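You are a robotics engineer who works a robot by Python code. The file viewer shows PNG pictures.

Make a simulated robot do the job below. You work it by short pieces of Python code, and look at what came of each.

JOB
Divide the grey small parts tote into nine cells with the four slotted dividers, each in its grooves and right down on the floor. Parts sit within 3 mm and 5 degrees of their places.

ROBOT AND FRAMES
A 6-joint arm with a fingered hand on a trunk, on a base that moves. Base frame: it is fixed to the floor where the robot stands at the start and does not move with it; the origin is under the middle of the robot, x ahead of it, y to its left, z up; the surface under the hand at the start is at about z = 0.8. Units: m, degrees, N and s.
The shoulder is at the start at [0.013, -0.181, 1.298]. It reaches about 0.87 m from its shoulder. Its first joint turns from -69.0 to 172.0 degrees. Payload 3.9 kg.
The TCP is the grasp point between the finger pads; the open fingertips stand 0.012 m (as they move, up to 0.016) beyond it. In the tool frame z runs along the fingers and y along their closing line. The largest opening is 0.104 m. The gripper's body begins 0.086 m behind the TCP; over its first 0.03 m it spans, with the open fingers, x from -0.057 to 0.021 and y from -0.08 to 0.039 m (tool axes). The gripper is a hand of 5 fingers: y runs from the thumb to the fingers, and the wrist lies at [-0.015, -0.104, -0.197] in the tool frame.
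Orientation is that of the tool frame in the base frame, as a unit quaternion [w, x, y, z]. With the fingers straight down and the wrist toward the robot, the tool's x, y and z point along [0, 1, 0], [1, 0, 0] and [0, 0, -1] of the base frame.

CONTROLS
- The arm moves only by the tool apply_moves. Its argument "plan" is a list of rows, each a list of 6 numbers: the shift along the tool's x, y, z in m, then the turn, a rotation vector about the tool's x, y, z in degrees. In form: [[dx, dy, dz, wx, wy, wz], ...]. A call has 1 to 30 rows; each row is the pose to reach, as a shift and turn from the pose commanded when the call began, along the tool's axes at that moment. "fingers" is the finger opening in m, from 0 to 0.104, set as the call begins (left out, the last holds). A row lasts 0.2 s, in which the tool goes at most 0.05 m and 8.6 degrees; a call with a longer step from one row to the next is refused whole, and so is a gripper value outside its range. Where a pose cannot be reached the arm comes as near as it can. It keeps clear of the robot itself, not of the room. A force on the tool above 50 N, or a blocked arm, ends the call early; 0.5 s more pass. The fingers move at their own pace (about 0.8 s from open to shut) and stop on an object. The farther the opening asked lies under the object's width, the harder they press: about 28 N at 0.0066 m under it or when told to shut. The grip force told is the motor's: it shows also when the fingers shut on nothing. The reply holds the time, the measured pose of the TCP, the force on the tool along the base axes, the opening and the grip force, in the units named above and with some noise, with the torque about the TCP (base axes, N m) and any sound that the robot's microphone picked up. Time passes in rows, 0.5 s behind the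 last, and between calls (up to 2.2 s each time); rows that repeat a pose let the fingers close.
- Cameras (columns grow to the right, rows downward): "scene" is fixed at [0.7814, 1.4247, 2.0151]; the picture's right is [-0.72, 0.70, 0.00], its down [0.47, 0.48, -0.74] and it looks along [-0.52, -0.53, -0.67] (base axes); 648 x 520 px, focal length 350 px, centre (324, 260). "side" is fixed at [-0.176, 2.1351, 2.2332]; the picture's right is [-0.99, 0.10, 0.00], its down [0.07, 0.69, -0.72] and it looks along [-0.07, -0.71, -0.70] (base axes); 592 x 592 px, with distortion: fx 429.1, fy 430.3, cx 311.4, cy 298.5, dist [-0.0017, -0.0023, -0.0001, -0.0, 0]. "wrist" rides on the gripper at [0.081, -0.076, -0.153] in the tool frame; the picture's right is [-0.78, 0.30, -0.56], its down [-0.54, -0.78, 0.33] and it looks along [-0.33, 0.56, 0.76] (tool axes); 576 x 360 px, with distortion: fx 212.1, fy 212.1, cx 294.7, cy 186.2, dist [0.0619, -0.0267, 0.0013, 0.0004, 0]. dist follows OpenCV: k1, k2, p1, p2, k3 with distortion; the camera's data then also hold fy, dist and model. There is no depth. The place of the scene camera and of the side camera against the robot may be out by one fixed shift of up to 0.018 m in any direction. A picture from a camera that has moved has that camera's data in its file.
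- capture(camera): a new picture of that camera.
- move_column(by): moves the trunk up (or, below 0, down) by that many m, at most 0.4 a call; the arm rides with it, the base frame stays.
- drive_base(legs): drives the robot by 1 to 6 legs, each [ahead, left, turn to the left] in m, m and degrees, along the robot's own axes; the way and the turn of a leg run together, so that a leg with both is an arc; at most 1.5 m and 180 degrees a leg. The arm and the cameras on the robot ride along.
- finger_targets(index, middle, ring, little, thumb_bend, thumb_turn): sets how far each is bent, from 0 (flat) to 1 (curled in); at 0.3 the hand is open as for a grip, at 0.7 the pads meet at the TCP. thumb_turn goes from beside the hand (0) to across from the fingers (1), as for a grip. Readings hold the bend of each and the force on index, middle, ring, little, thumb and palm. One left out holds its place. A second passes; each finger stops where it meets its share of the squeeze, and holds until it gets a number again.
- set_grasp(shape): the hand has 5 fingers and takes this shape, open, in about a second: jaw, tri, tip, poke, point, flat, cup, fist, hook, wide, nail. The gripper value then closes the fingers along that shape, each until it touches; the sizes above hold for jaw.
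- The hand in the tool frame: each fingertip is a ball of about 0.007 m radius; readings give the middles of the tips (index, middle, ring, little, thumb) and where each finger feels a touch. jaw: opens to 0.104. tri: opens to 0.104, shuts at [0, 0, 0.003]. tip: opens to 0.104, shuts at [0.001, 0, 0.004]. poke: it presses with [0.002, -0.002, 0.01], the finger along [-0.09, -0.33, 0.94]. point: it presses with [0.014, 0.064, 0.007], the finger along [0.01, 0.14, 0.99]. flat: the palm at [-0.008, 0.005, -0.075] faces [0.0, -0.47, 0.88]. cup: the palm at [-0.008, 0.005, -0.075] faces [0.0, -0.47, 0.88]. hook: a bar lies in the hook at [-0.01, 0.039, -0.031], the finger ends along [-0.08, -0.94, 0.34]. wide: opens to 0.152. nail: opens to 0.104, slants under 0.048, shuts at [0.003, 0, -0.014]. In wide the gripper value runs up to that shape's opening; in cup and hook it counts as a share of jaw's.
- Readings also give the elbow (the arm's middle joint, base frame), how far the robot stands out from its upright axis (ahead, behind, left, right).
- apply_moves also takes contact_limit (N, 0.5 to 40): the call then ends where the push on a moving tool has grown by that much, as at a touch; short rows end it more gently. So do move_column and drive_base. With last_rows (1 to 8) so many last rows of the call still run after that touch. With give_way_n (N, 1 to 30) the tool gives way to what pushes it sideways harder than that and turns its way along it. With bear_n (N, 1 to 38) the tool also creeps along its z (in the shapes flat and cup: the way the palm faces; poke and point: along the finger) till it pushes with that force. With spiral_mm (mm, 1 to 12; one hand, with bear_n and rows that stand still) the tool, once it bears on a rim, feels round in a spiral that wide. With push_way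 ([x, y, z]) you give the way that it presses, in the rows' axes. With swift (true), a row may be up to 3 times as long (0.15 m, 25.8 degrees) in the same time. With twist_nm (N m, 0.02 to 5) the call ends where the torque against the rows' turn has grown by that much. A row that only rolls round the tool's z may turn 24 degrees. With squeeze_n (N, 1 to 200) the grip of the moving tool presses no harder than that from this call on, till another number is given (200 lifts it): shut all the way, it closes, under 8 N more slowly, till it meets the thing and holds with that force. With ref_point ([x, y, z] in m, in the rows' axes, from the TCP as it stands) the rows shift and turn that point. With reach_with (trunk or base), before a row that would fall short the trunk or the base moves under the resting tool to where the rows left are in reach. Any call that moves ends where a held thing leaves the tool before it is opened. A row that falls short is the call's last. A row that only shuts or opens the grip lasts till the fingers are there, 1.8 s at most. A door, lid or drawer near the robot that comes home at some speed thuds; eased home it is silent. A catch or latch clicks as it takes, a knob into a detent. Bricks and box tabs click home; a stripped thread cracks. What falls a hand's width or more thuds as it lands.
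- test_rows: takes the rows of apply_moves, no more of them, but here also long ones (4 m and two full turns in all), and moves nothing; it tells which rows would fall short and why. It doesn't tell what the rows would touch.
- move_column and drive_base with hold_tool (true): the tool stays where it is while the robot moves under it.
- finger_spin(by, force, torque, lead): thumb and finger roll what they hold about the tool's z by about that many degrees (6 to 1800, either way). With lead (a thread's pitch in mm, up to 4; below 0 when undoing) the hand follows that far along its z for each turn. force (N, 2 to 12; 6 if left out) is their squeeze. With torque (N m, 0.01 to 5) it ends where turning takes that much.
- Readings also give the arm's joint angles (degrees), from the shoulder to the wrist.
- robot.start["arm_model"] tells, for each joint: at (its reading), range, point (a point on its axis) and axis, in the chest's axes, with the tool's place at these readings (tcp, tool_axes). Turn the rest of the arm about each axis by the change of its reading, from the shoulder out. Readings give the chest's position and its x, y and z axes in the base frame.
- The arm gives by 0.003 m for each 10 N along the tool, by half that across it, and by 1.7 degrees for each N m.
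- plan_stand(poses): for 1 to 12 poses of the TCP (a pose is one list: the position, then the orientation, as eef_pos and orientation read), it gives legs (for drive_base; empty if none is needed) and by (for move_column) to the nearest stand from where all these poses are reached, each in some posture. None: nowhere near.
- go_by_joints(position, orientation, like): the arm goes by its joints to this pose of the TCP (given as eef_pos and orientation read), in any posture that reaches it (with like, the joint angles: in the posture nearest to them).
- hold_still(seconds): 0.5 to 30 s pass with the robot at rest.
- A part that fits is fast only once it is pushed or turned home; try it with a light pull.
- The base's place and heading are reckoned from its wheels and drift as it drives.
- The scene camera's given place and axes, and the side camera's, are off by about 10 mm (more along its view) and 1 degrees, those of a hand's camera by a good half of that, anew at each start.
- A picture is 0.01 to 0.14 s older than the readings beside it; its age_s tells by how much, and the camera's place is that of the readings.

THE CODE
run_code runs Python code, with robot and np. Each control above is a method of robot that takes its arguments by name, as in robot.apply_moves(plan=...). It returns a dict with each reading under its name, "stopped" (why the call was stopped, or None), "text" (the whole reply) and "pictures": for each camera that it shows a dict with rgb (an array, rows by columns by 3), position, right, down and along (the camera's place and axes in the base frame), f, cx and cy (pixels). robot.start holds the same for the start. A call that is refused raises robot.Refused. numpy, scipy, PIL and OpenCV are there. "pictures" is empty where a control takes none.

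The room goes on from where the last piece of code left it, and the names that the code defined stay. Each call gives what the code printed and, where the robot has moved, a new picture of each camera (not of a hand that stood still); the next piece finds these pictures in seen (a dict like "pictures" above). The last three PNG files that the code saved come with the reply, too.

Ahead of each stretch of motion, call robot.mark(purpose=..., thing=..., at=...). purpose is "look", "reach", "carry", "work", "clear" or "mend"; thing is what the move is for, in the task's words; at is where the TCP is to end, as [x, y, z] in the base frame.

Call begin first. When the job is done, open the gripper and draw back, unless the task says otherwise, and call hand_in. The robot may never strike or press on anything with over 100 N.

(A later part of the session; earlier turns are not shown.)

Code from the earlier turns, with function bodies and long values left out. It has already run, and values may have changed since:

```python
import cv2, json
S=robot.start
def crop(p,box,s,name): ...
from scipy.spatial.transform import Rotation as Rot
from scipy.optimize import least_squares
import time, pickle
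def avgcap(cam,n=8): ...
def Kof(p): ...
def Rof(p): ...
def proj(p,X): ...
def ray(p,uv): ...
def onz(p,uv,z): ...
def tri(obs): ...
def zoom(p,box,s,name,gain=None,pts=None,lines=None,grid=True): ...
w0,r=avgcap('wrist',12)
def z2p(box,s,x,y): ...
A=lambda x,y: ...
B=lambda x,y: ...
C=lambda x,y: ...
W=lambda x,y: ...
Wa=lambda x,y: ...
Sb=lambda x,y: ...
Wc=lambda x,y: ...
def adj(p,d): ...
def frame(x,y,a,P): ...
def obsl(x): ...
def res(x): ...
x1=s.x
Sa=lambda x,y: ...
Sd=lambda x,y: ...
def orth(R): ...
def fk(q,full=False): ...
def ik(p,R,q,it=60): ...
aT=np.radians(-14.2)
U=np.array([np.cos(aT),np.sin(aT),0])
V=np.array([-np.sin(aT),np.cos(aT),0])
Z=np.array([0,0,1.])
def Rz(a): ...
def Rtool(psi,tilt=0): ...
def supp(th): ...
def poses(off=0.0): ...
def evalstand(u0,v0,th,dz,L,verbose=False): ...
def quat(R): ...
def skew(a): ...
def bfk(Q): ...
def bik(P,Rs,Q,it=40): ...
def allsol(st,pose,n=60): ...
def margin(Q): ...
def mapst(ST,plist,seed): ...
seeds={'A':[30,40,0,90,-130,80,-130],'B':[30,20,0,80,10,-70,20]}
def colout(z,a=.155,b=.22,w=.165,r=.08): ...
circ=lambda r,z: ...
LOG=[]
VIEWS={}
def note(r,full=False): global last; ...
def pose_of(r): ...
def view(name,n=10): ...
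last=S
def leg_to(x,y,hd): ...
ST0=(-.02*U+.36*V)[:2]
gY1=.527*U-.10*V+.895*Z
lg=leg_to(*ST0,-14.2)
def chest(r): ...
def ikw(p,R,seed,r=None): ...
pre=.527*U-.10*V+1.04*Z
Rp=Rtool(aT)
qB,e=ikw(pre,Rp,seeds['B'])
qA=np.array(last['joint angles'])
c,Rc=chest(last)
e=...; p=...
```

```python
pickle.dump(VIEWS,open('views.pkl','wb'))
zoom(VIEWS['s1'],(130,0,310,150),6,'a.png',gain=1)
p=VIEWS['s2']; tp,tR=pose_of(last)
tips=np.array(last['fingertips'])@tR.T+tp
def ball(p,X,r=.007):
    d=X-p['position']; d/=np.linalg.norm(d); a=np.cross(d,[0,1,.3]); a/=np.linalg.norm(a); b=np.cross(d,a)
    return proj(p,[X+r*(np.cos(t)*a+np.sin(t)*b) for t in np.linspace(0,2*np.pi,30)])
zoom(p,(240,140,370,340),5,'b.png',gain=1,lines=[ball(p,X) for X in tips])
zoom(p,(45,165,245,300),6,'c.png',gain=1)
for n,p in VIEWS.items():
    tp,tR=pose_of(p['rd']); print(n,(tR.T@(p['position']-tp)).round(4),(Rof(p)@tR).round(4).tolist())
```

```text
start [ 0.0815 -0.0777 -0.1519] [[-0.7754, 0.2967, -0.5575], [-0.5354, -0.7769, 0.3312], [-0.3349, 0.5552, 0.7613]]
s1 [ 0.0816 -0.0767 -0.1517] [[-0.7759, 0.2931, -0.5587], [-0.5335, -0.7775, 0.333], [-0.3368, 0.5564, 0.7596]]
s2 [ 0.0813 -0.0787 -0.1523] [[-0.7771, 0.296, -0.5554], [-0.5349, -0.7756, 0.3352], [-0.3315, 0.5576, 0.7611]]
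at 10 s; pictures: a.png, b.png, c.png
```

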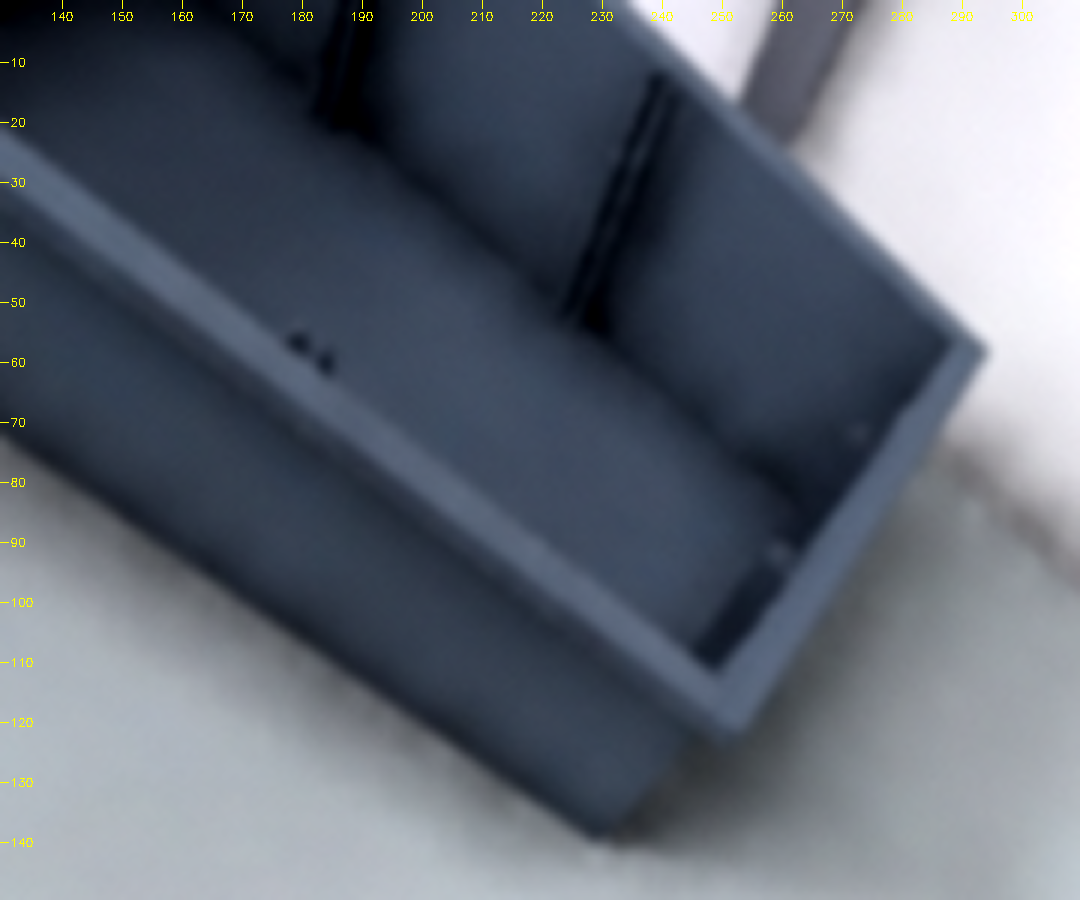

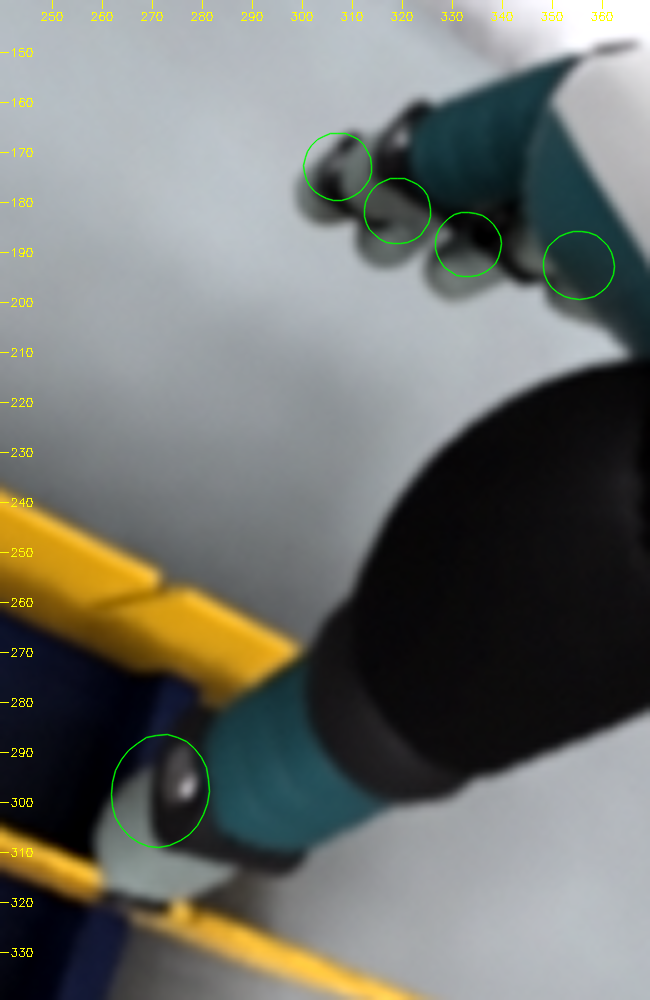

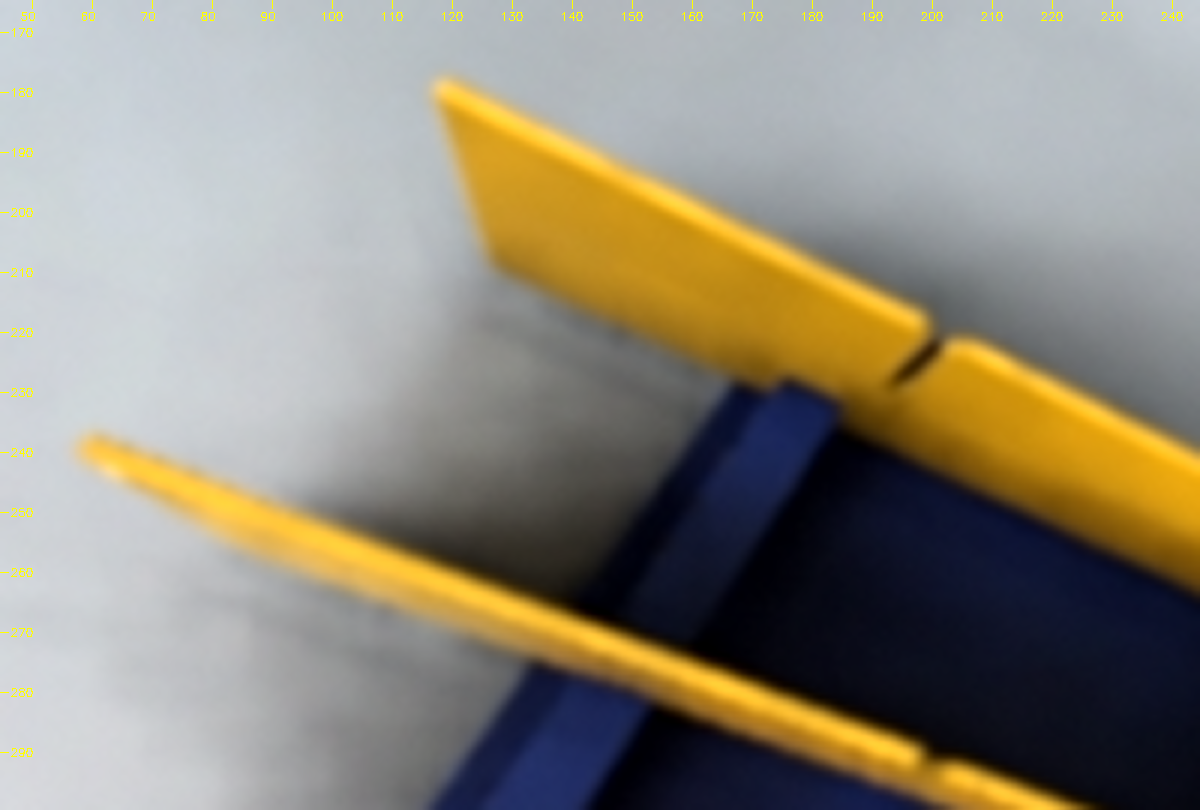

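```python
src = r'''
from scipy.ndimage import map_coordinates, gaussian_filter
from matplotlib.path import Path as _P
'''
from scipy.ndimage import map_coordinates, gaussian_filter
def wcam(p,P,name):
    # mount error in camera frame, session offset, small per-view error
    R=Rof(p); pos=p['position']+R.T@P['mt']; R=Rot.from_rotvec(P['mr']).as_matrix().T@R
    k='v_'+name
    if k in P: pos=pos+P[k][:3]; R=R@Rot.from_rotvec(P[k][3:]).as_matrix().T
    k='b_'+str(p.get('ses',0))
    if k in P:
        b=P[k]; c=np.r_[p['rd']['robot x, y, heading'][:2],0]; Q=Rz(b[2]); pos=Q@(pos-c)+c+np.r_[b[:2],0]; R=R@Q.T
    return dict(position=pos,R=R,f=p['f']*(1+P['df'][0]),cx=p['cx'],cy=p['cy'],dist=p['dist'])
def pj(c,X):
    q=(np.atleast_2d(X)-c['position'])@c['R'].T; z=np.maximum(q[:,2],1e-3); x=q[:,0]/z; y=q[:,1]/z; d=c['dist']; r2=x*x+y*y
    k=1+d[0]*np.minimum(r2,3.2)+d[1]*np.minimum(r2,3.2)**2
    return np.c_[c['f']*(x*k+2*d[2]*x*y+d[3]*(r2+2*x*x))+c['cx'],c['f']*(y*k+d[2]*(r2+2*y*y)+2*d[3]*x*y)+c['cy']]
def asp(c): return dict(position=c['position'],right=c['R'][0],down=c['R'][1],along=c['R'][2],f=c['f'],cx=c['cx'],cy=c['cy'],dist=c['dist'])
# divider frame: x along its length (to the left / tool +x), y across, z DOWN from the top edge (like the tool)
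def divpose(P,k):
    d=P[k]; return d[:3],Rtool(d[3])@Rot.from_rotvec([d[4],d[5],0]).as_matrix()
def divcorners(P,k):
    L=P['Ly'][0] if 'Y' in k else P['Lo'][0]; Hh=P['Hy'][0] if 'Y' in k else P['Ho'][0]; t=P['th'][0]/2; tp_=P['tap'][0]
    c=np.array([[sx*(L-tp_*sz),sy*t,sz*Hh] for sx in(-1,1) for sy in(-1,1) for sz in(0,1)])
    o,R=divpose(P,k); return c@R.T+o
BOXE=[(i,j) for i in range(8) for j in range(i+1,8) if bin(i^j).count('1')==1]
def silhouette(C,cp):
    ctr=C.mean(0); fr={}
    for b in(1,2,4):
        for v in(0,b):
            idx=[i for i in range(8) if i&b==v]; n=np.cross(C[idx[1]]-C[idx[0]],C[idx[2]]-C[idx[0]]); m=C[idx].mean(0)
            if n@(m-ctr)<0:n=-n
            fr[b,v]=n@(cp-m)>0
    return [(i,j) for i,j in BOXE if len({fr[b,i&b] for b in(1,2,4) if b!=i^j})==2]
SG=[(1,1),(-1,1),(-1,-1),(1,-1)]
def totepts(P):
    tx,ty,ta=P['T']; hw,hl,rw,bw,bl,lip=P['Td']; z0=P['z0'][0]; H=z0+P['TH'][0]
    L=[(a*hw,b*hl,H) for a,b in SG]+[(a*(hw-rw),b*(hl-rw),H) for a,b in SG]+[(a*bw,b*bl,z0) for a,b in SG]+[(a*hw,b*hl,H-lip) for a,b in SG]+[(a*(bw+P['Tt'][0]),b*(bl+P['Tt'][0]),H) for a,b in SG]
    return frame(tx,ty,ta,np.array(L))
def objpts(P,k): return totepts(P) if k=='T' else divcorners(P,k)
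def chan(p,kind):
    key='ch_'+kind
    if key not in p:
        a=p['f32']; p[key]=gaussian_filter({'col':a[...,0]-a[...,2],'lum':a.mean(2)}[kind],.5)
    return p[key]
HAND_OPEN=np.array([(294,176),(320,154),(368,142),(430,172),(540,240),(576,236),(576,360),(430,360),(386,290),(320,310),(296,322),(262,328),(253,310),(268,278),(296,268),(312,232),(335,208),(318,204)])
def inpoly(poly,uv): return np.array([cv2.pointPolygonTest(np.asarray(poly,np.float32),(float(u),float(v)),False)>=0 for u,v in uv],bool)
def measure(P,name,k,i,j,kind,sign,rng,thr,ref=None,masks=(),step=3,trim=3,span=(0,1)):
    # sign: +1 channel rises toward ref point side, -1 falls, 0 either
    p=VIEWS[name]; c=wcam(p,P,name); X=objpts(P,k); a,b=X[i],X[j]
    ts=np.linspace(span[0],span[1],400); XX=a+ts[:,None]*(b-a); ok=((XX-c['position'])@c['R'][2])>.03
    q=(XX-c['position'])@c['R'].T; ok&=(np.hypot(q[:,0],q[:,1])<1.75*q[:,2])
    if ok.sum()<2: return None
    ts=ts[ok]; uv=pj(c,XX[ok]); s=np.r_[0,np.cumsum(np.linalg.norm(np.diff(uv,axis=0),axis=1))]
    if s[-1]<2*trim+1: return None
    t=np.interp(np.arange(trim,s[-1]-trim+1e-6,step),s,ts); XX=a+t[:,None]*(b-a); uv=pj(c,XX); d=pj(c,XX+1e-3*(b-a))-uv
    n=np.c_[-d[:,1],d[:,0]]; n/=np.linalg.norm(n,axis=1)[:,None]
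    if ref is not None:
        e=(b-a)/np.linalg.norm(b-a); w=ref-a; w=w-e*(w@e); dd=pj(c,XX+1e-3*w/np.linalg.norm(w))-uv
        # side of the plane through camera and edge
        n*=np.sign((dd*n).sum(1))[:,None]
    ok=(uv[:,0]>4)&(uv[:,0]<571)&(uv[:,1]>4)&(uv[:,1]<355)
    for m in masks: ok&=~inpoly(m,uv)
    if not ok.any(): return None
    t,uv,n=t[ok],uv[ok],n[ok]; off=np.arange(-rng-.5,rng+.51,.25); im=chan(p,kind); tg=np.c_[-n[:,1],n[:,0]]; g=0
    for w in(-1,0,1):
        pts=uv[:,None]+off[None,:,None]*n[:,None]+w*tg[:,None]; g=g+map_coordinates(im,[pts[...,1],pts[...,0]],order=3,mode='nearest')/3
    g=(g[:,2:]-g[:,:-2])/.5; g=g*sign if sign else np.abs(g); m=g.argmax(1); r=np.arange(len(m)); ok=(m>0)&(m<g.shape[1]-1)&(g[r,m]>thr); m=np.clip(m,1,g.shape[1]-2)
    den=g[r,m-1]-2*g[r,m]+g[r,m+1]; o=off[1:-1][m]+.25*.5*(g[r,m-1]-g[r,m+1])/np.where(den<0,den,-1e9)
    if not ok.any(): return None
    return dict(name=name,k=k,i=i,j=j,t=t[ok],uv=(uv+o[:,None]*n)[ok],n=n[ok],kind=kind,signed=ref is not None)
def hull(P,name,k,grow=3):
    c=wcam(VIEWS[name],P,name); X=objpts(P,k); pts=[]
    for i,j in BOXE:
        XX=X[i]+np.linspace(0,1,12)[:,None]*(X[j]-X[i]); q=(XX-c['position'])@c['R'].T; XX=XX[np.hypot(q[:,0],q[:,1])<1.75*q[:,2]]
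        if len(XX): pts+=list(pj(c,XX))
    if len(pts)<3: return np.array([(-9,-9),(-8,-9),(-9,-8)])
    pts=np.array(pts); pts=np.concatenate([pts+grow*np.array(d) for d in((1,0),(-1,0),(0,1),(0,-1))])
    return cv2.convexHull(pts.astype(np.float32))[:,0]
def meas_div(P,name,k,rng,others=(),masks=(),thr=8,skip=()):
    c=wcam(VIEWS[name],P,name); X=objpts(P,k); ms=list(masks)+[VIEWS[name].get('hand',HAND_OPEN)]+[hull(P,name,o) for o in others if o!=k]
    out=[]
    for i,j in silhouette(X,c['position']):
        if i^j==2 or (i,j) in skip: continue
        m=measure(P,name,k,i,j,'col',1,rng,thr,ref=X.mean(0),masks=ms)
        if m: out.append(m)
    return out
def solve(P,free,M,priors,pts=(),sig=.3,verbose=True,extra=None):
    sizes=[len(P[k]) for k in free]; x0=np.concatenate([P[k] for k in free]); sp=np.cumsum(sizes)[:-1]
    def un(x): Q=dict(P); Q.update(zip(free,np.split(x,sp))); return Q
    def f(x,parts=False):
        Q=un(x); cams={}; ob={}; r=[]
        def C_(n):
            if n not in cams: cams[n]=wcam(VIEWS[n],Q,n)
            return cams[n]
        for m in M:
            if m['k'] not in ob: ob[m['k']]=objpts(Q,m['k'])
            X=ob[m['k']]; a,b=X[m['i']],X[m['j']]; e=((pj(C_(m['name']),a+m['t'][:,None]*(b-a))-m['uv'])*m['n']).sum(1)
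            if m['kind']=='col': e=e-Q['eb'][0]
            r.append(e)
        if parts: return r
        r=[np.sign(e)*np.sqrt(2*(np.sqrt(1+(e/sig)**2)-1))*m.get('w',1)*min(1,np.sqrt(8/len(e))) for e,m in zip(r,M)]
        for n,fn,uv,s in pts: r.append((pj(C_(n),fn(Q))[0]-uv)/s)
        for k,(mu,s) in priors.items():
            if k in free: r.append((Q[k]-mu)/s)
        if extra: r.append(np.atleast_1d(extra(Q)))
        return np.concatenate(r)
    s=least_squares(f,x0,x_scale='jac',max_nfev=40); Q=un(s.x); Q['_sd']=dict(zip(free,np.split(np.sqrt(np.diag(np.linalg.pinv(s.jac.T@s.jac))),sp)))
    rr=f(s.x,True)
    if verbose:
        for m,e in zip(M,rr): print(m['name'],m['k'],m['i'],m['j'],len(e),'med %.2f sd %.2f'%(np.median(e),np.std(e)),end=' | ')
        print(); print('pts',[(pj(wcam(VIEWS[n],Q,n),fn(Q))[0]-uv).round(1).tolist() for n,fn,uv,s_ in pts])
        for k in free: print(k,Q[k].round(4),'+-',Q['_sd'][k].round(4))
    return Q
def show(P,name,ks,M,box,s,fn,extra=()):
    p=VIEWS[name]; c=wcam(p,P,name); L=[]
    for k in ks:
        X=objpts(P,k); E=[(i+o,(i+1)%4+o) for i in range(4) for o in(0,4,8)] if k=='T' else silhouette(X,c['position'])
        for i,j in E:
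            XX=X[i]+np.linspace(0,1,30)[:,None]*(X[j]-X[i]); q=(XX-c['position'])@c['R'].T; XX=XX[np.hypot(q[:,0],q[:,1])<1.75*q[:,2]]
            if len(XX)>1: L.append(pj(c,XX))
    for XX in extra: L.append(pj(c,XX))
    pts=[uv for m in M if m['name']==name for uv in m['uv']]
    zoom(p,box,s,fn,gain=1,lines=L,pts=pts)
VIEWS['start']['ses']=0; VIEWS['s1']['ses']=1; VIEWS['s2']['ses']=1
A_=lambda *a:np.array(a,float)
P=dict(mt=np.zeros(3),mr=Rof(w0)@x1[31:34],df=A_(0),eb=A_(0),b_0=np.zeros(3),T=x1[:3].copy(),Td=A_(.136,.187,.013,.119,.168,.006),Tt=A_(.004),z0=A_(.7977),TH=A_(.113),Ly=A_(.1646),Lo=A_(.1158),Hy=A_(.108),Ho=A_(.108),th=A_(.003),tap=A_(0))
for k,u in(('Y1',1.5),('Y2',.5),('O1',-.5),('O2',-1.5)):
    P[k]=np.r_[frame(x1[8],x1[9],x1[10],(u*x1[11],0,.912))[0],x1[10],0,0]
for n,fn in(('start','a.png'),('s1','b.png'),('s2','c.png')): show(P,n,['T','Y1','Y2','O1','O2'],[],(0,0,420,360),3,fn)
```

```text
at 10 s; pictures: a.png, b.png, c.png
```

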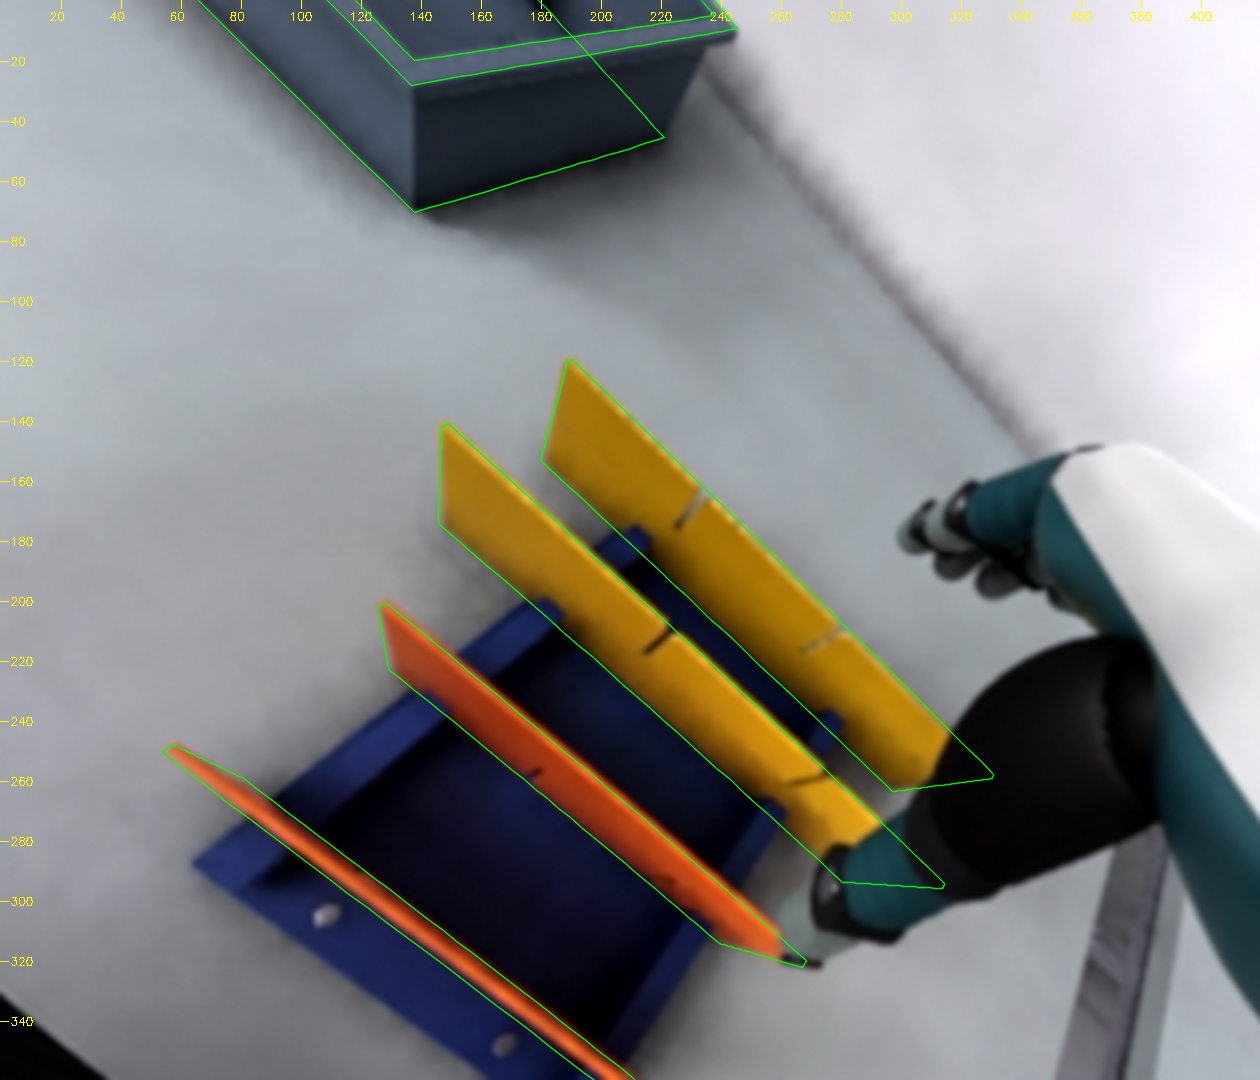

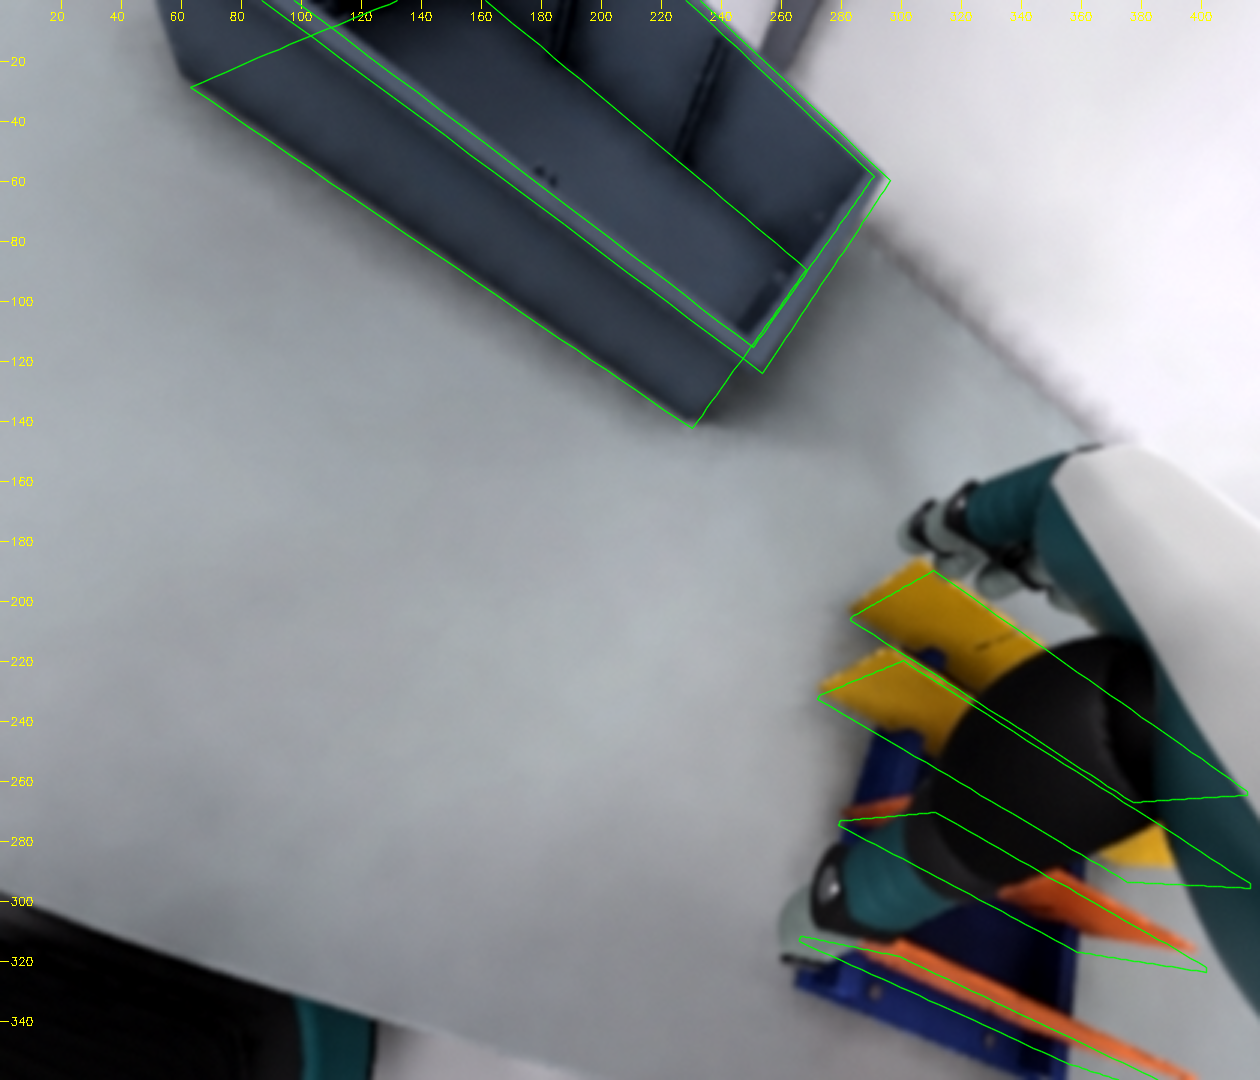

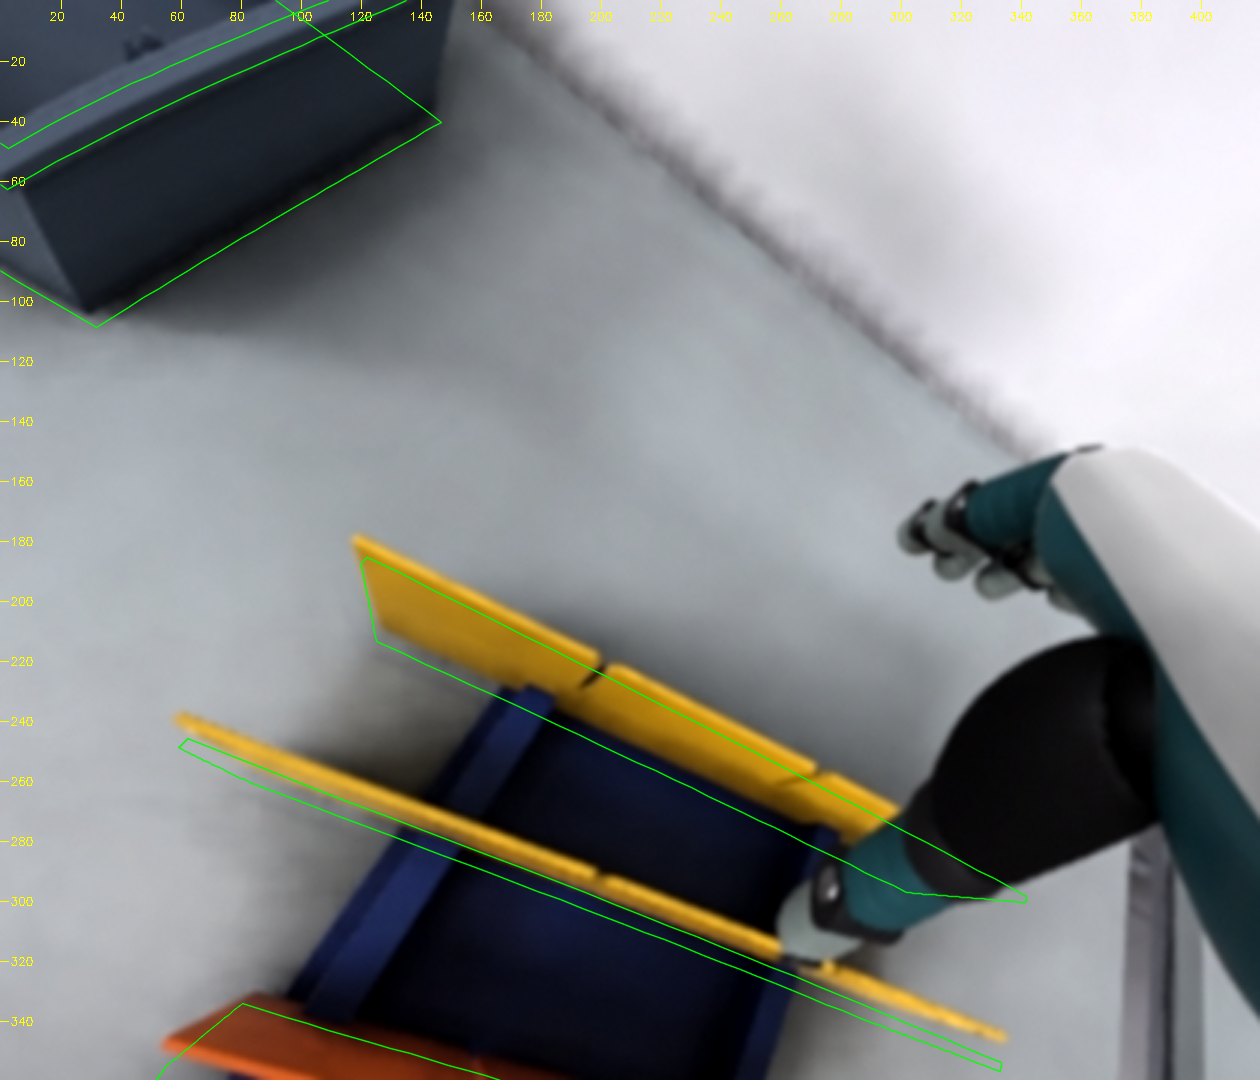

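```python
def mid(k,i,j): return lambda Q:(objpts(Q,k)[i]+objpts(Q,k)[j])/2
def pt(k,i): return lambda Q:objpts(Q,k)[i]
# corner index: 4*(x>0)+2*(y>0)+bottom
PTS=[('start',mid('Y1',4,6),Wa(598,79),1),('start',mid('Y2',4,6),Wa(432,164),1),('start',mid('O1',4,6),Wa(352,404),1),('start',mid('O2',4,6),Wa(69,597),1),
('start',pt('Y1',5),Wa(567,215),1),('start',pt('Y2',5),Wa(433,300),1),('start',pt('Y1',1),Wa(1030,652),1),
('start',pt('T',3),Wc(977,50),1),('start',pt('T',2),Wc(440,143),1),('start',pt('T',10),Wc(440,350),1),('start',pt('T',11),Wc(857,232),1),
('s1',mid('Y1',4,6),W(923,560),1),('s1',pt('Y1',5),W(848,610),1),('s1',mid('Y2',4,6),W(892,648),1),('s1',pt('Y2',5),W(818,688),1),('s1',mid('O1',0,2),W(1198,950),1),('s1',pt('O1',5),W(842,815),1),
('s1',pt('T',3),z2p((130,0),6,988,350),1),('s1',pt('T',6),z2p((130,0),6,718,672),1),('s1',pt('T',10),z2p((130,0),6,600,843),1),('s1',pt('T',9),W(183,73),1),
('s2',mid('Y1',4,6),z2p((45,165),6,438,82),1),('s2',pt('Y1',5),z2p((45,165),6,493,265),1),('s2',mid('Y2',4,6),z2p((45,165),6,83,443),1),('s2',mid('Y2',0,2),W(1007,1038),1),('s2',mid('O1',4,6),W(165,1045),1),('s2',pt('T',10),W(88,315),1),('s2',pt('T',11),W(435,107),1)]
PRI=dict(mt=(np.zeros(3),.004),mr=(np.zeros(3),.012),df=(0,.003),eb=(0,.3),b_0=(np.zeros(3),A_(.008,.008,.01)),z0=(.8,.01),TH=(.113,.01),Td=(P['Td'].copy(),.005),Tt=(.003,.004),Ly=(.165,.005),Lo=(.116,.005),Hy=(.108,.005),Ho=(.108,.005),th=(.003,.001),tap=(0,.003))
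for k in('Y1','Y2','O1','O2'): PRI[k]=(P[k].copy(),A_(.02,.02,.01,.03,.03,.003))
def tie(Q):
    r=[(Q['Hy'][0]-Q['Ho'][0])/.001]
    for k in('Y2','O1','O2'): r.append((Q[k][2]-Q['Y1'][2])/.0005); r.append(((Q[k][:3]-Q['Y1'][:3])@V)/.004)
    return np.array(r)
FREE=['mt','mr','b_0','T','Td','Tt','z0','TH','Ly','Lo','Hy','Ho','Y1','Y2','O1','O2']
P1=solve(P,FREE,[],PRI,PTS,extra=tie)
def meas_tote(P,name,edges,rng,masks=(),thr=1.5):
    X=totepts(P); out=[]
    for e in edges:
        i,j,kind=e[:3]; span=e[3] if len(e)>3 else (0,1)
        ctr=X[:4].mean(0) if i<8 and j<8 else X[8:12].mean(0)*.5+X[:4].mean(0)*.5
        # kind: +1 brighter toward the tote's middle, -1 darker, 0 either
        m=measure(P,name,'T',i,j,'lum',kind,rng,thr,ref=ctr,masks=list(masks)+[VIEWS[name].get('hand',HAND_OPEN)],span=span,trim=4)
        if m: out.append(m)
    return out
TE={'start':[(2,3,1),(6,7,-1),(5,6,-1),(1,2,1),(9,10,-1),(10,11,-1),(11,19,-1,(0,.8)),(10,18,0,(0,.8))],
's1':[(1,2,1),(5,6,-1),(6,7,-1),(3,0,-1),(7,4,-1),(9,10,-1),(9,17,-1,(0,.8))],
's2':[(2,3,1),(6,7,-1),(10,11,-1),(10,18,0,(0,.8)),(11,19,-1,(0,.8)),(9,10,-1)]}
DV=['Y1','Y2','O1','O2']
def meas_all(P,rng):
    M=[]
    for n in TE:
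        M+=meas_tote(P,n,TE[n],rng)
        for k in DV: M+=meas_div(P,n,k,rng,others=DV)
    return M
for k in TE: P1['v_'+k]=np.zeros(6); PRI['v_'+k]=(np.zeros(6),A_(.0003,.0003,.0003,.0005,.0005,.0005))
FREE2=FREE+['th','tap','eb','df']+['v_'+k for k in TE]
M=meas_all(P1,2.5); P2=solve(P1,FREE2,M,PRI,[(a,b,c_,3) for a,b,c_,d in PTS],extra=tie,verbose=False)
M=meas_all(P2,1.5); P2=solve(P2,FREE2,M,PRI,[(a,b,c_,3) for a,b,c_,d in PTS],extra=tie)
for n,fn in(('start','a.png'),('s1','b.png'),('s2','c.png')): show(P2,n,['T']+DV,M,(0,0,420,360),3,fn)
```

```text
pts [[0.0, -0.3], [0.0, 0.1], [0.5, 0.6], [0.1, 0.1], [-0.7, -0.6], [-0.8, -0.9], [1.0, 0.6], [-0.2, 0.4], [-0.2, -0.1], [0.2, -0.0], [0.6, -0.7], [1.3, -0.2], [-0.8, -0.5], [1.8, 0.5], [-1.3, -0.3], [0.7, 0.1], [-1.4, -0.3], [0.3, -0.2], [0.1, -0.0], [0.1, -0.7], [-0.6, 0.9], [0.9, 1.1], [-1.6, -1.2], [0.6, 0.4], [-1.1, -0.1], [-0.1, -0.1], [-0.2, -0.7], [0.2, 1.2]]
mt [0.0004 0.0016 0.0002] +- [0.0035 0.0036 0.0033]
mr [ 0.0199 -0.0162  0.0174] +- [0.0046 0.0057 0.0047]
b_0 [0.005  0.0002 0.0065] +- [0.0013 0.0021 0.0037]
T [ 0.7977  0.2145 -0.2454] +- [0.0052 0.005  0.0052]
Td [0.1341 0.1874 0.0131 0.1191 0.1686 0.006 ] +- [0.0018 0.0019 0.0019 0.0012 0.0009 0.005 ]
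Tt [0.003] +- [0.004]
z0 [0.8035] +- [0.0043]
TH [0.109] +- [0.0021]
Ly [0.166] +- [0.001]
Lo [0.1123] +- [0.0017]
Hy [0.1105] +- [0.002]
Ho [0.1101] +- [0.0021]
Y1 [ 0.4908 -0.2341  0.9118 -0.2522 -0.0249 -0.0023] +- [0.0042 0.0042 0.0032 0.0094 0.0125 0.0029]
Y2 [ 0.4251 -0.2179  0.9119 -0.2396 -0.0201 -0.0024] +- [0.004  0.0041 0.0032 0.0049 0.0133 0.0029]
O1 [ 3.572e-01 -1.979e-01  9.118e-01 -2.462e-01 -7.200e-03  2.000e-04] +- [0.004  0.0045 0.0032 0.011  0.0173 0.003 ]
O2 [ 0.2887 -0.1804  0.9118 -0.2538  0.      0.    ] +- [0.0051 0.0046 0.0033 0.0296 0.03   0.003 ]
start T 2 3 35 med 0.06 sd 0.12 | start T 6 7 31 med 0.05 sd 0.14 | start T 5 6 5 med -0.18 sd 0.08 | start T 1 2 10 med -0.04 sd 0.13 | start T 9 10 30 med -0.13 sd 0.10 | start T 10 11 26 med 0.19 sd 0.28 | start T 11 19 9 med -0.08 sd 0.06 | start T 10 18 10 med -0.08 sd 0.11 | start Y1 1 5 40 med 0.01 sd 0.15 | start Y1 2 6 55 med -0.09 sd 0.22 | start Y1 4 5 10 med 0.01 sd 0.08 | start Y2 1 5 40 med 0.04 sd 0.11 | start Y2 2 6 63 med 0.06 sd 0.22 | start Y2 4 5 10 med 0.06 sd 0.04 | start O1 0 1 5 med -0.09 sd 0.12 | start O1 1 5 37 med 0.08 sd 0.32 | start O1 2 6 54 med 0.25 sd 0.17 | start O1 4 5 6 med 0.03 sd 0.07 | start O2 0 4 56 med 0.02 sd 0.15 | start O2 3 7 35 med 0.16 sd 0.73 | start O2 6 7 8 med -0.09 sd 0.15 | s1 T 1 2 65 med 0.18 sd 0.11 | s1 T 5 6 58 med -0.01 sd 0.12 | s1 T 6 7 21 med 0.01 sd 0.21 | s1 T 3 0 21 med 0.11 sd 0.08 | s1 T 7 4 9 med -0.07 sd 0.06 | s1 T 9 10 66 med -0.12 sd 0.10 | s1 T 9 17 6 med -0.02 sd 0.06 | s1 Y1 1 5 5 med 0.00 sd 0.12 | s1 Y1 6 7 7 med 0.00 sd 0.08 | s1 Y2 1 5 9 med 0.03 sd 0.21 | s1 Y2 6 7 8 med -0.05 sd 0.13 | s1 O1 0 1 12 med 0.22 sd 0.25 | s1 O1 1 5 3 med -0.13 sd 0.27 | s1 O1 2 6 12 med -0.14 sd 0.13 | s1 O1 6 7 5 med 0.17 sd 0.06 | s1 O2 0 1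 8 med -0.07 sd 0.05 | s1 O2 1 5 20 med -0.04 sd 0.20 | s1 O2 2 6 31 med 0.02 sd 0.22 | s2 T 2 3 40 med -0.12 sd 0.05 | s2 T 6 7 28 med 0.05 sd 0.11 | s2 T 10 11 37 med 0.22 sd 0.53 | s2 T 10 18 14 med 0.09 sd 0.31 | s2 T 11 19 11 med 0.01 sd 0.23 | s2 T 9 10 8 med -0.11 sd 0.09 | s2 Y1 1 5 47 med -0.01 sd 0.18 | s2 Y1 2 6 65 med 0.11 sd 0.21 | s2 Y1 4 5 9 med 0.02 sd 0.08 | s2 Y2 0 1 14 med -0.08 sd 0.23 | s2 Y2 1 5 67 med 0.12 sd 0.14 | s2 Y2 2 6 85 med 0.05 sd 0.24 | s2 Y2 4 5 9 med -0.16 sd 0.31 | s2 O1 0 4 6 med 0.04 sd 0.04 | s2 O1 6 7 9 med -0.02 sd 0.14 | 
pts [[-0.5, -0.8], [-0.3, -0.6], [-0.3, -0.3], [0.7, 1.1], [-0.5, -0.0], [-0.7, 0.0], [-0.1, -0.0], [0.7, 0.6], [-1.4, -0.2], [0.0, 1.5], [-0.7, 1.0], [-1.2, -0.7], [-0.3, -0.0], [-0.8, -0.5], [-0.6, 0.2], [-0.9, -0.5], [-0.9, -0.6], [0.5, 0.4], [-0.0, 1.0], [-0.4, 0.8], [-1.0, 0.6], [0.5, 0.5], [-0.6, 0.3], [0.7, -0.1], [-0.4, -0.1], [-0.0, -0.9], [0.4, 1.1], [-0.9, 2.6]]
mt [-0.0006  0.0003 -0.0013] +- [0.0035 0.0036 0.0033]
mr [0.0085 0.0056 0.011 ] +- [0.0016 0.0016 0.002 ]
b_0 [0.0031 0.0004 0.0085] +- [0.0011 0.0012 0.0008]
T [ 0.7933  0.2036 -0.2488] +- [0.004  0.0039 0.0023]
Td [0.136  0.1861 0.0145 0.1174 0.1683 0.006 ] +- [0.0005 0.0006 0.0001 0.0004 0.0004 0.005 ]
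Tt [0.0077] +- [0.0005]
z0 [0.7999] +- [0.0031]
TH [0.1143] +- [0.0006]
Ly [0.1707] +- [0.0015]
Lo [0.1207] +- [0.0007]
Hy [0.1041] +- [0.0009]
Ho [0.1042] +- [0.0012]
Y1 [ 4.897e-01 -2.434e-01  9.111e-01 -2.475e-01  1.500e-03  6.000e-04] +- [0.0038 0.004  0.003  0.0023 0.0032 0.0024]
Y2 [ 0.4222 -0.2264  0.9111 -0.2481  0.0044 -0.0016] +- [0.0037 0.004  0.003  0.0021 0.0025 0.0024]
O1 [ 0.3542 -0.2094  0.9113 -0.2484  0.0033  0.0014] +- [0.0037 0.0038 0.003  0.0024 0.0027 0.0026]
O2 [ 2.858e-01 -1.941e-01  9.112e-01 -2.466e-01  1.100e-02  1.000e-04] +- [0.0037 0.0039 0.003  0.0021 0.0025 0.003 ]
th [0.0033] +- [0.0003]
tap [0.0068] +- [0.0004]
eb [-0.1624] +- [0.13]
df [-0.0036] +- [0.0021]
v_start [ 0.      0.      0.0001 -0.0001 -0.0005  0.    ] +- [0.0003 0.0003 0.0003 0.0005 0.0005 0.0005]
v_s1 [ 0.     -0.      0.0002  0.0001  0.0002  0.0001] +- [0.0003 0.0003 0.0003 0.0005 0.0005 0.0005]
v_s2 [-0.      0.     -0.0003  0.0002  0.0001 -0.0002] +- [0.0003 0.0003 0.0003 0.0005 0.0005 0.0005]
at 10 s; pictures: a.png, b.png, c.png
```

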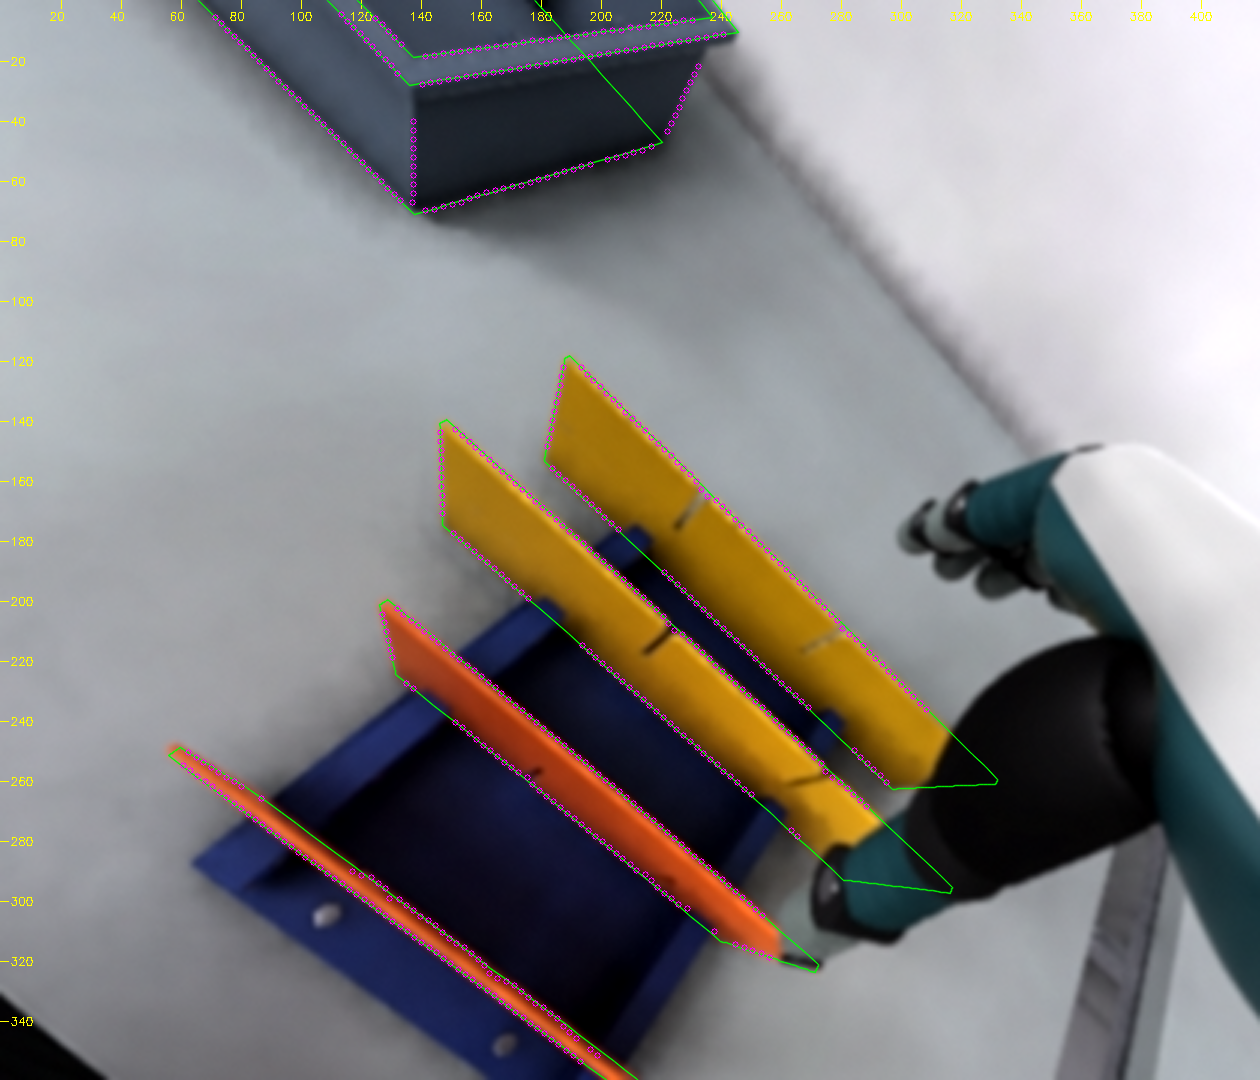

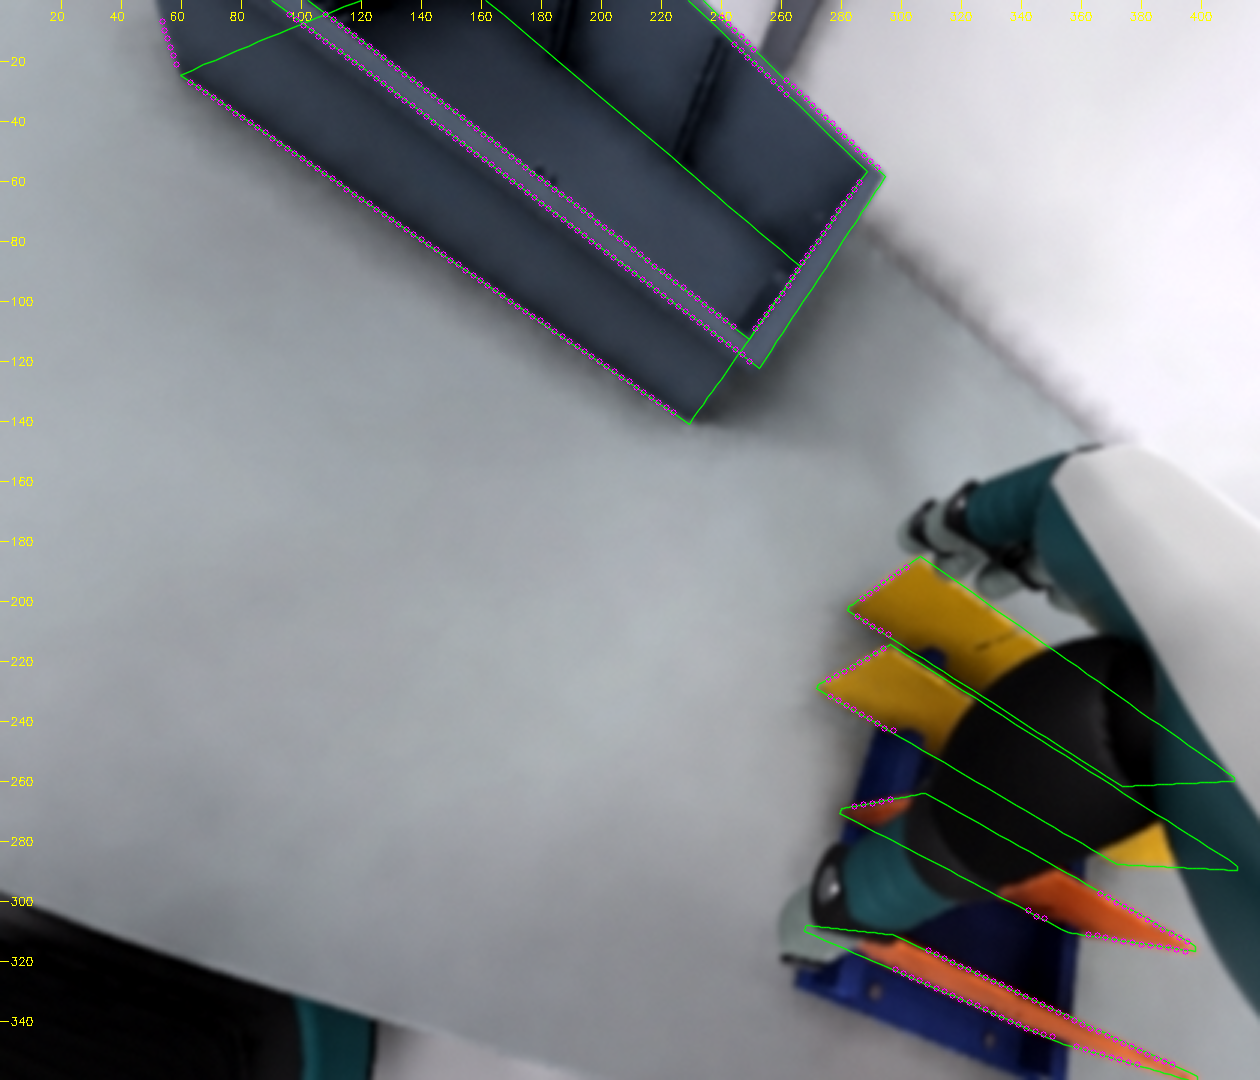

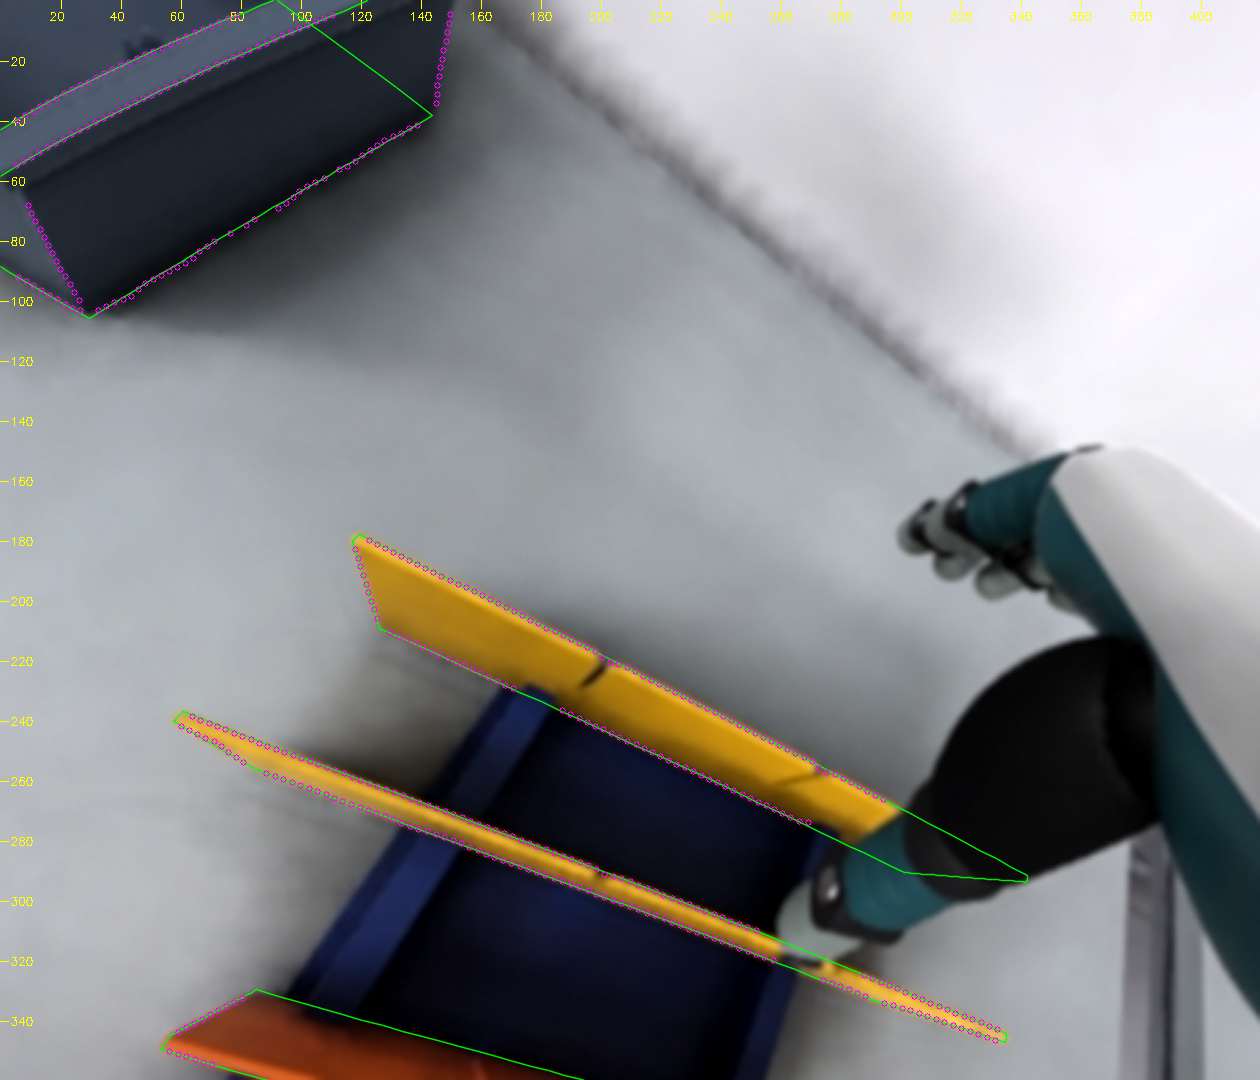

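```python
P=P2
# nominal mount from readings
def mount_nom():
    ts=[];Rs=[]
    for n,p in VIEWS.items():
        tp,tR=pose_of(p['rd']); ts.append(tR.T@(p['position']-tp)); Rs.append(Rof(p)@tR)
    return np.mean(ts,0),orth(np.mean(Rs,0))
MT,MR=mount_nom(); print(MT,MR)
def toolpose(p):
    R=Rof(p).T@MR; return p['position']-R@MT,R
def toolcam(P):
    return dict(position=MT+MR.T@P['mt'],R=Rot.from_rotvec(P['mr']).as_matrix().T@MR,f=212.1*(1+P['df'][0]),cx=294.7,cy=186.2,dist=w0['dist'])
def showtips(P,name,box,s,fn,r=.007):
    p=VIEWS[name]; c=asp(toolcam(P)); zoom(p,box,s,fn,gain=1,lines=[ball(c,np.array(X),r) for X in p['rd']['fingertips']])
showtips(P,'s1',(285,150,375,215),12,'a.png'); showtips(P,'start',(245,265,325,335),12,'b.png')
def ondiv(P,name,k,uv,yoff=0):
    c=asp(wcam(VIEWS[name],P,name)); o,R=divpose(P,k); d=ray(c,uv); n=R[:,1]
    X=c['position']+d*(((o+yoff*n-c['position'])@n)/(d@n))[:,None]; return ((X-o)@R).round(4)
print(ondiv(P,'start','Y1',[Wa(778,258),Wa(742,303),Wa(960,440),Wa(908,467)]))
print(ondiv(P,'start','Y2',[Wa(736,438),Wa(700,470),Wa(940,632),Wa(888,647)]))
print(ondiv(P,'start','O1',[Wa(560,625),Wa(735,773)]))
zoom(VIEWS['start'],(160,230,280,330),9,'c.png',gain=1)
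```

```text
[ 0.08148191 -0.07770776 -0.15196829] [[-0.77612852  0.2952769  -0.5571679 ]
 [-0.53461275 -0.77668158  0.333099  ]
 [-0.33438561  0.55639669  0.76066352]]
[[ 0.075   0.      0.0022]
 [ 0.0749 -0.      0.0504]
 [-0.0344  0.      0.0036]
 [-0.0343  0.      0.0534]]
[[ 0.0351 -0.     -0.0003]
 [ 0.0349  0.      0.0478]
 [-0.0746 -0.      0.0031]
 [-0.077   0.      0.0534]]
[[ 0.0301 -0.      0.0648]
 [-0.0587 -0.      0.0683]]
at 10 s; pictures: a.png, b.png, c.png
```

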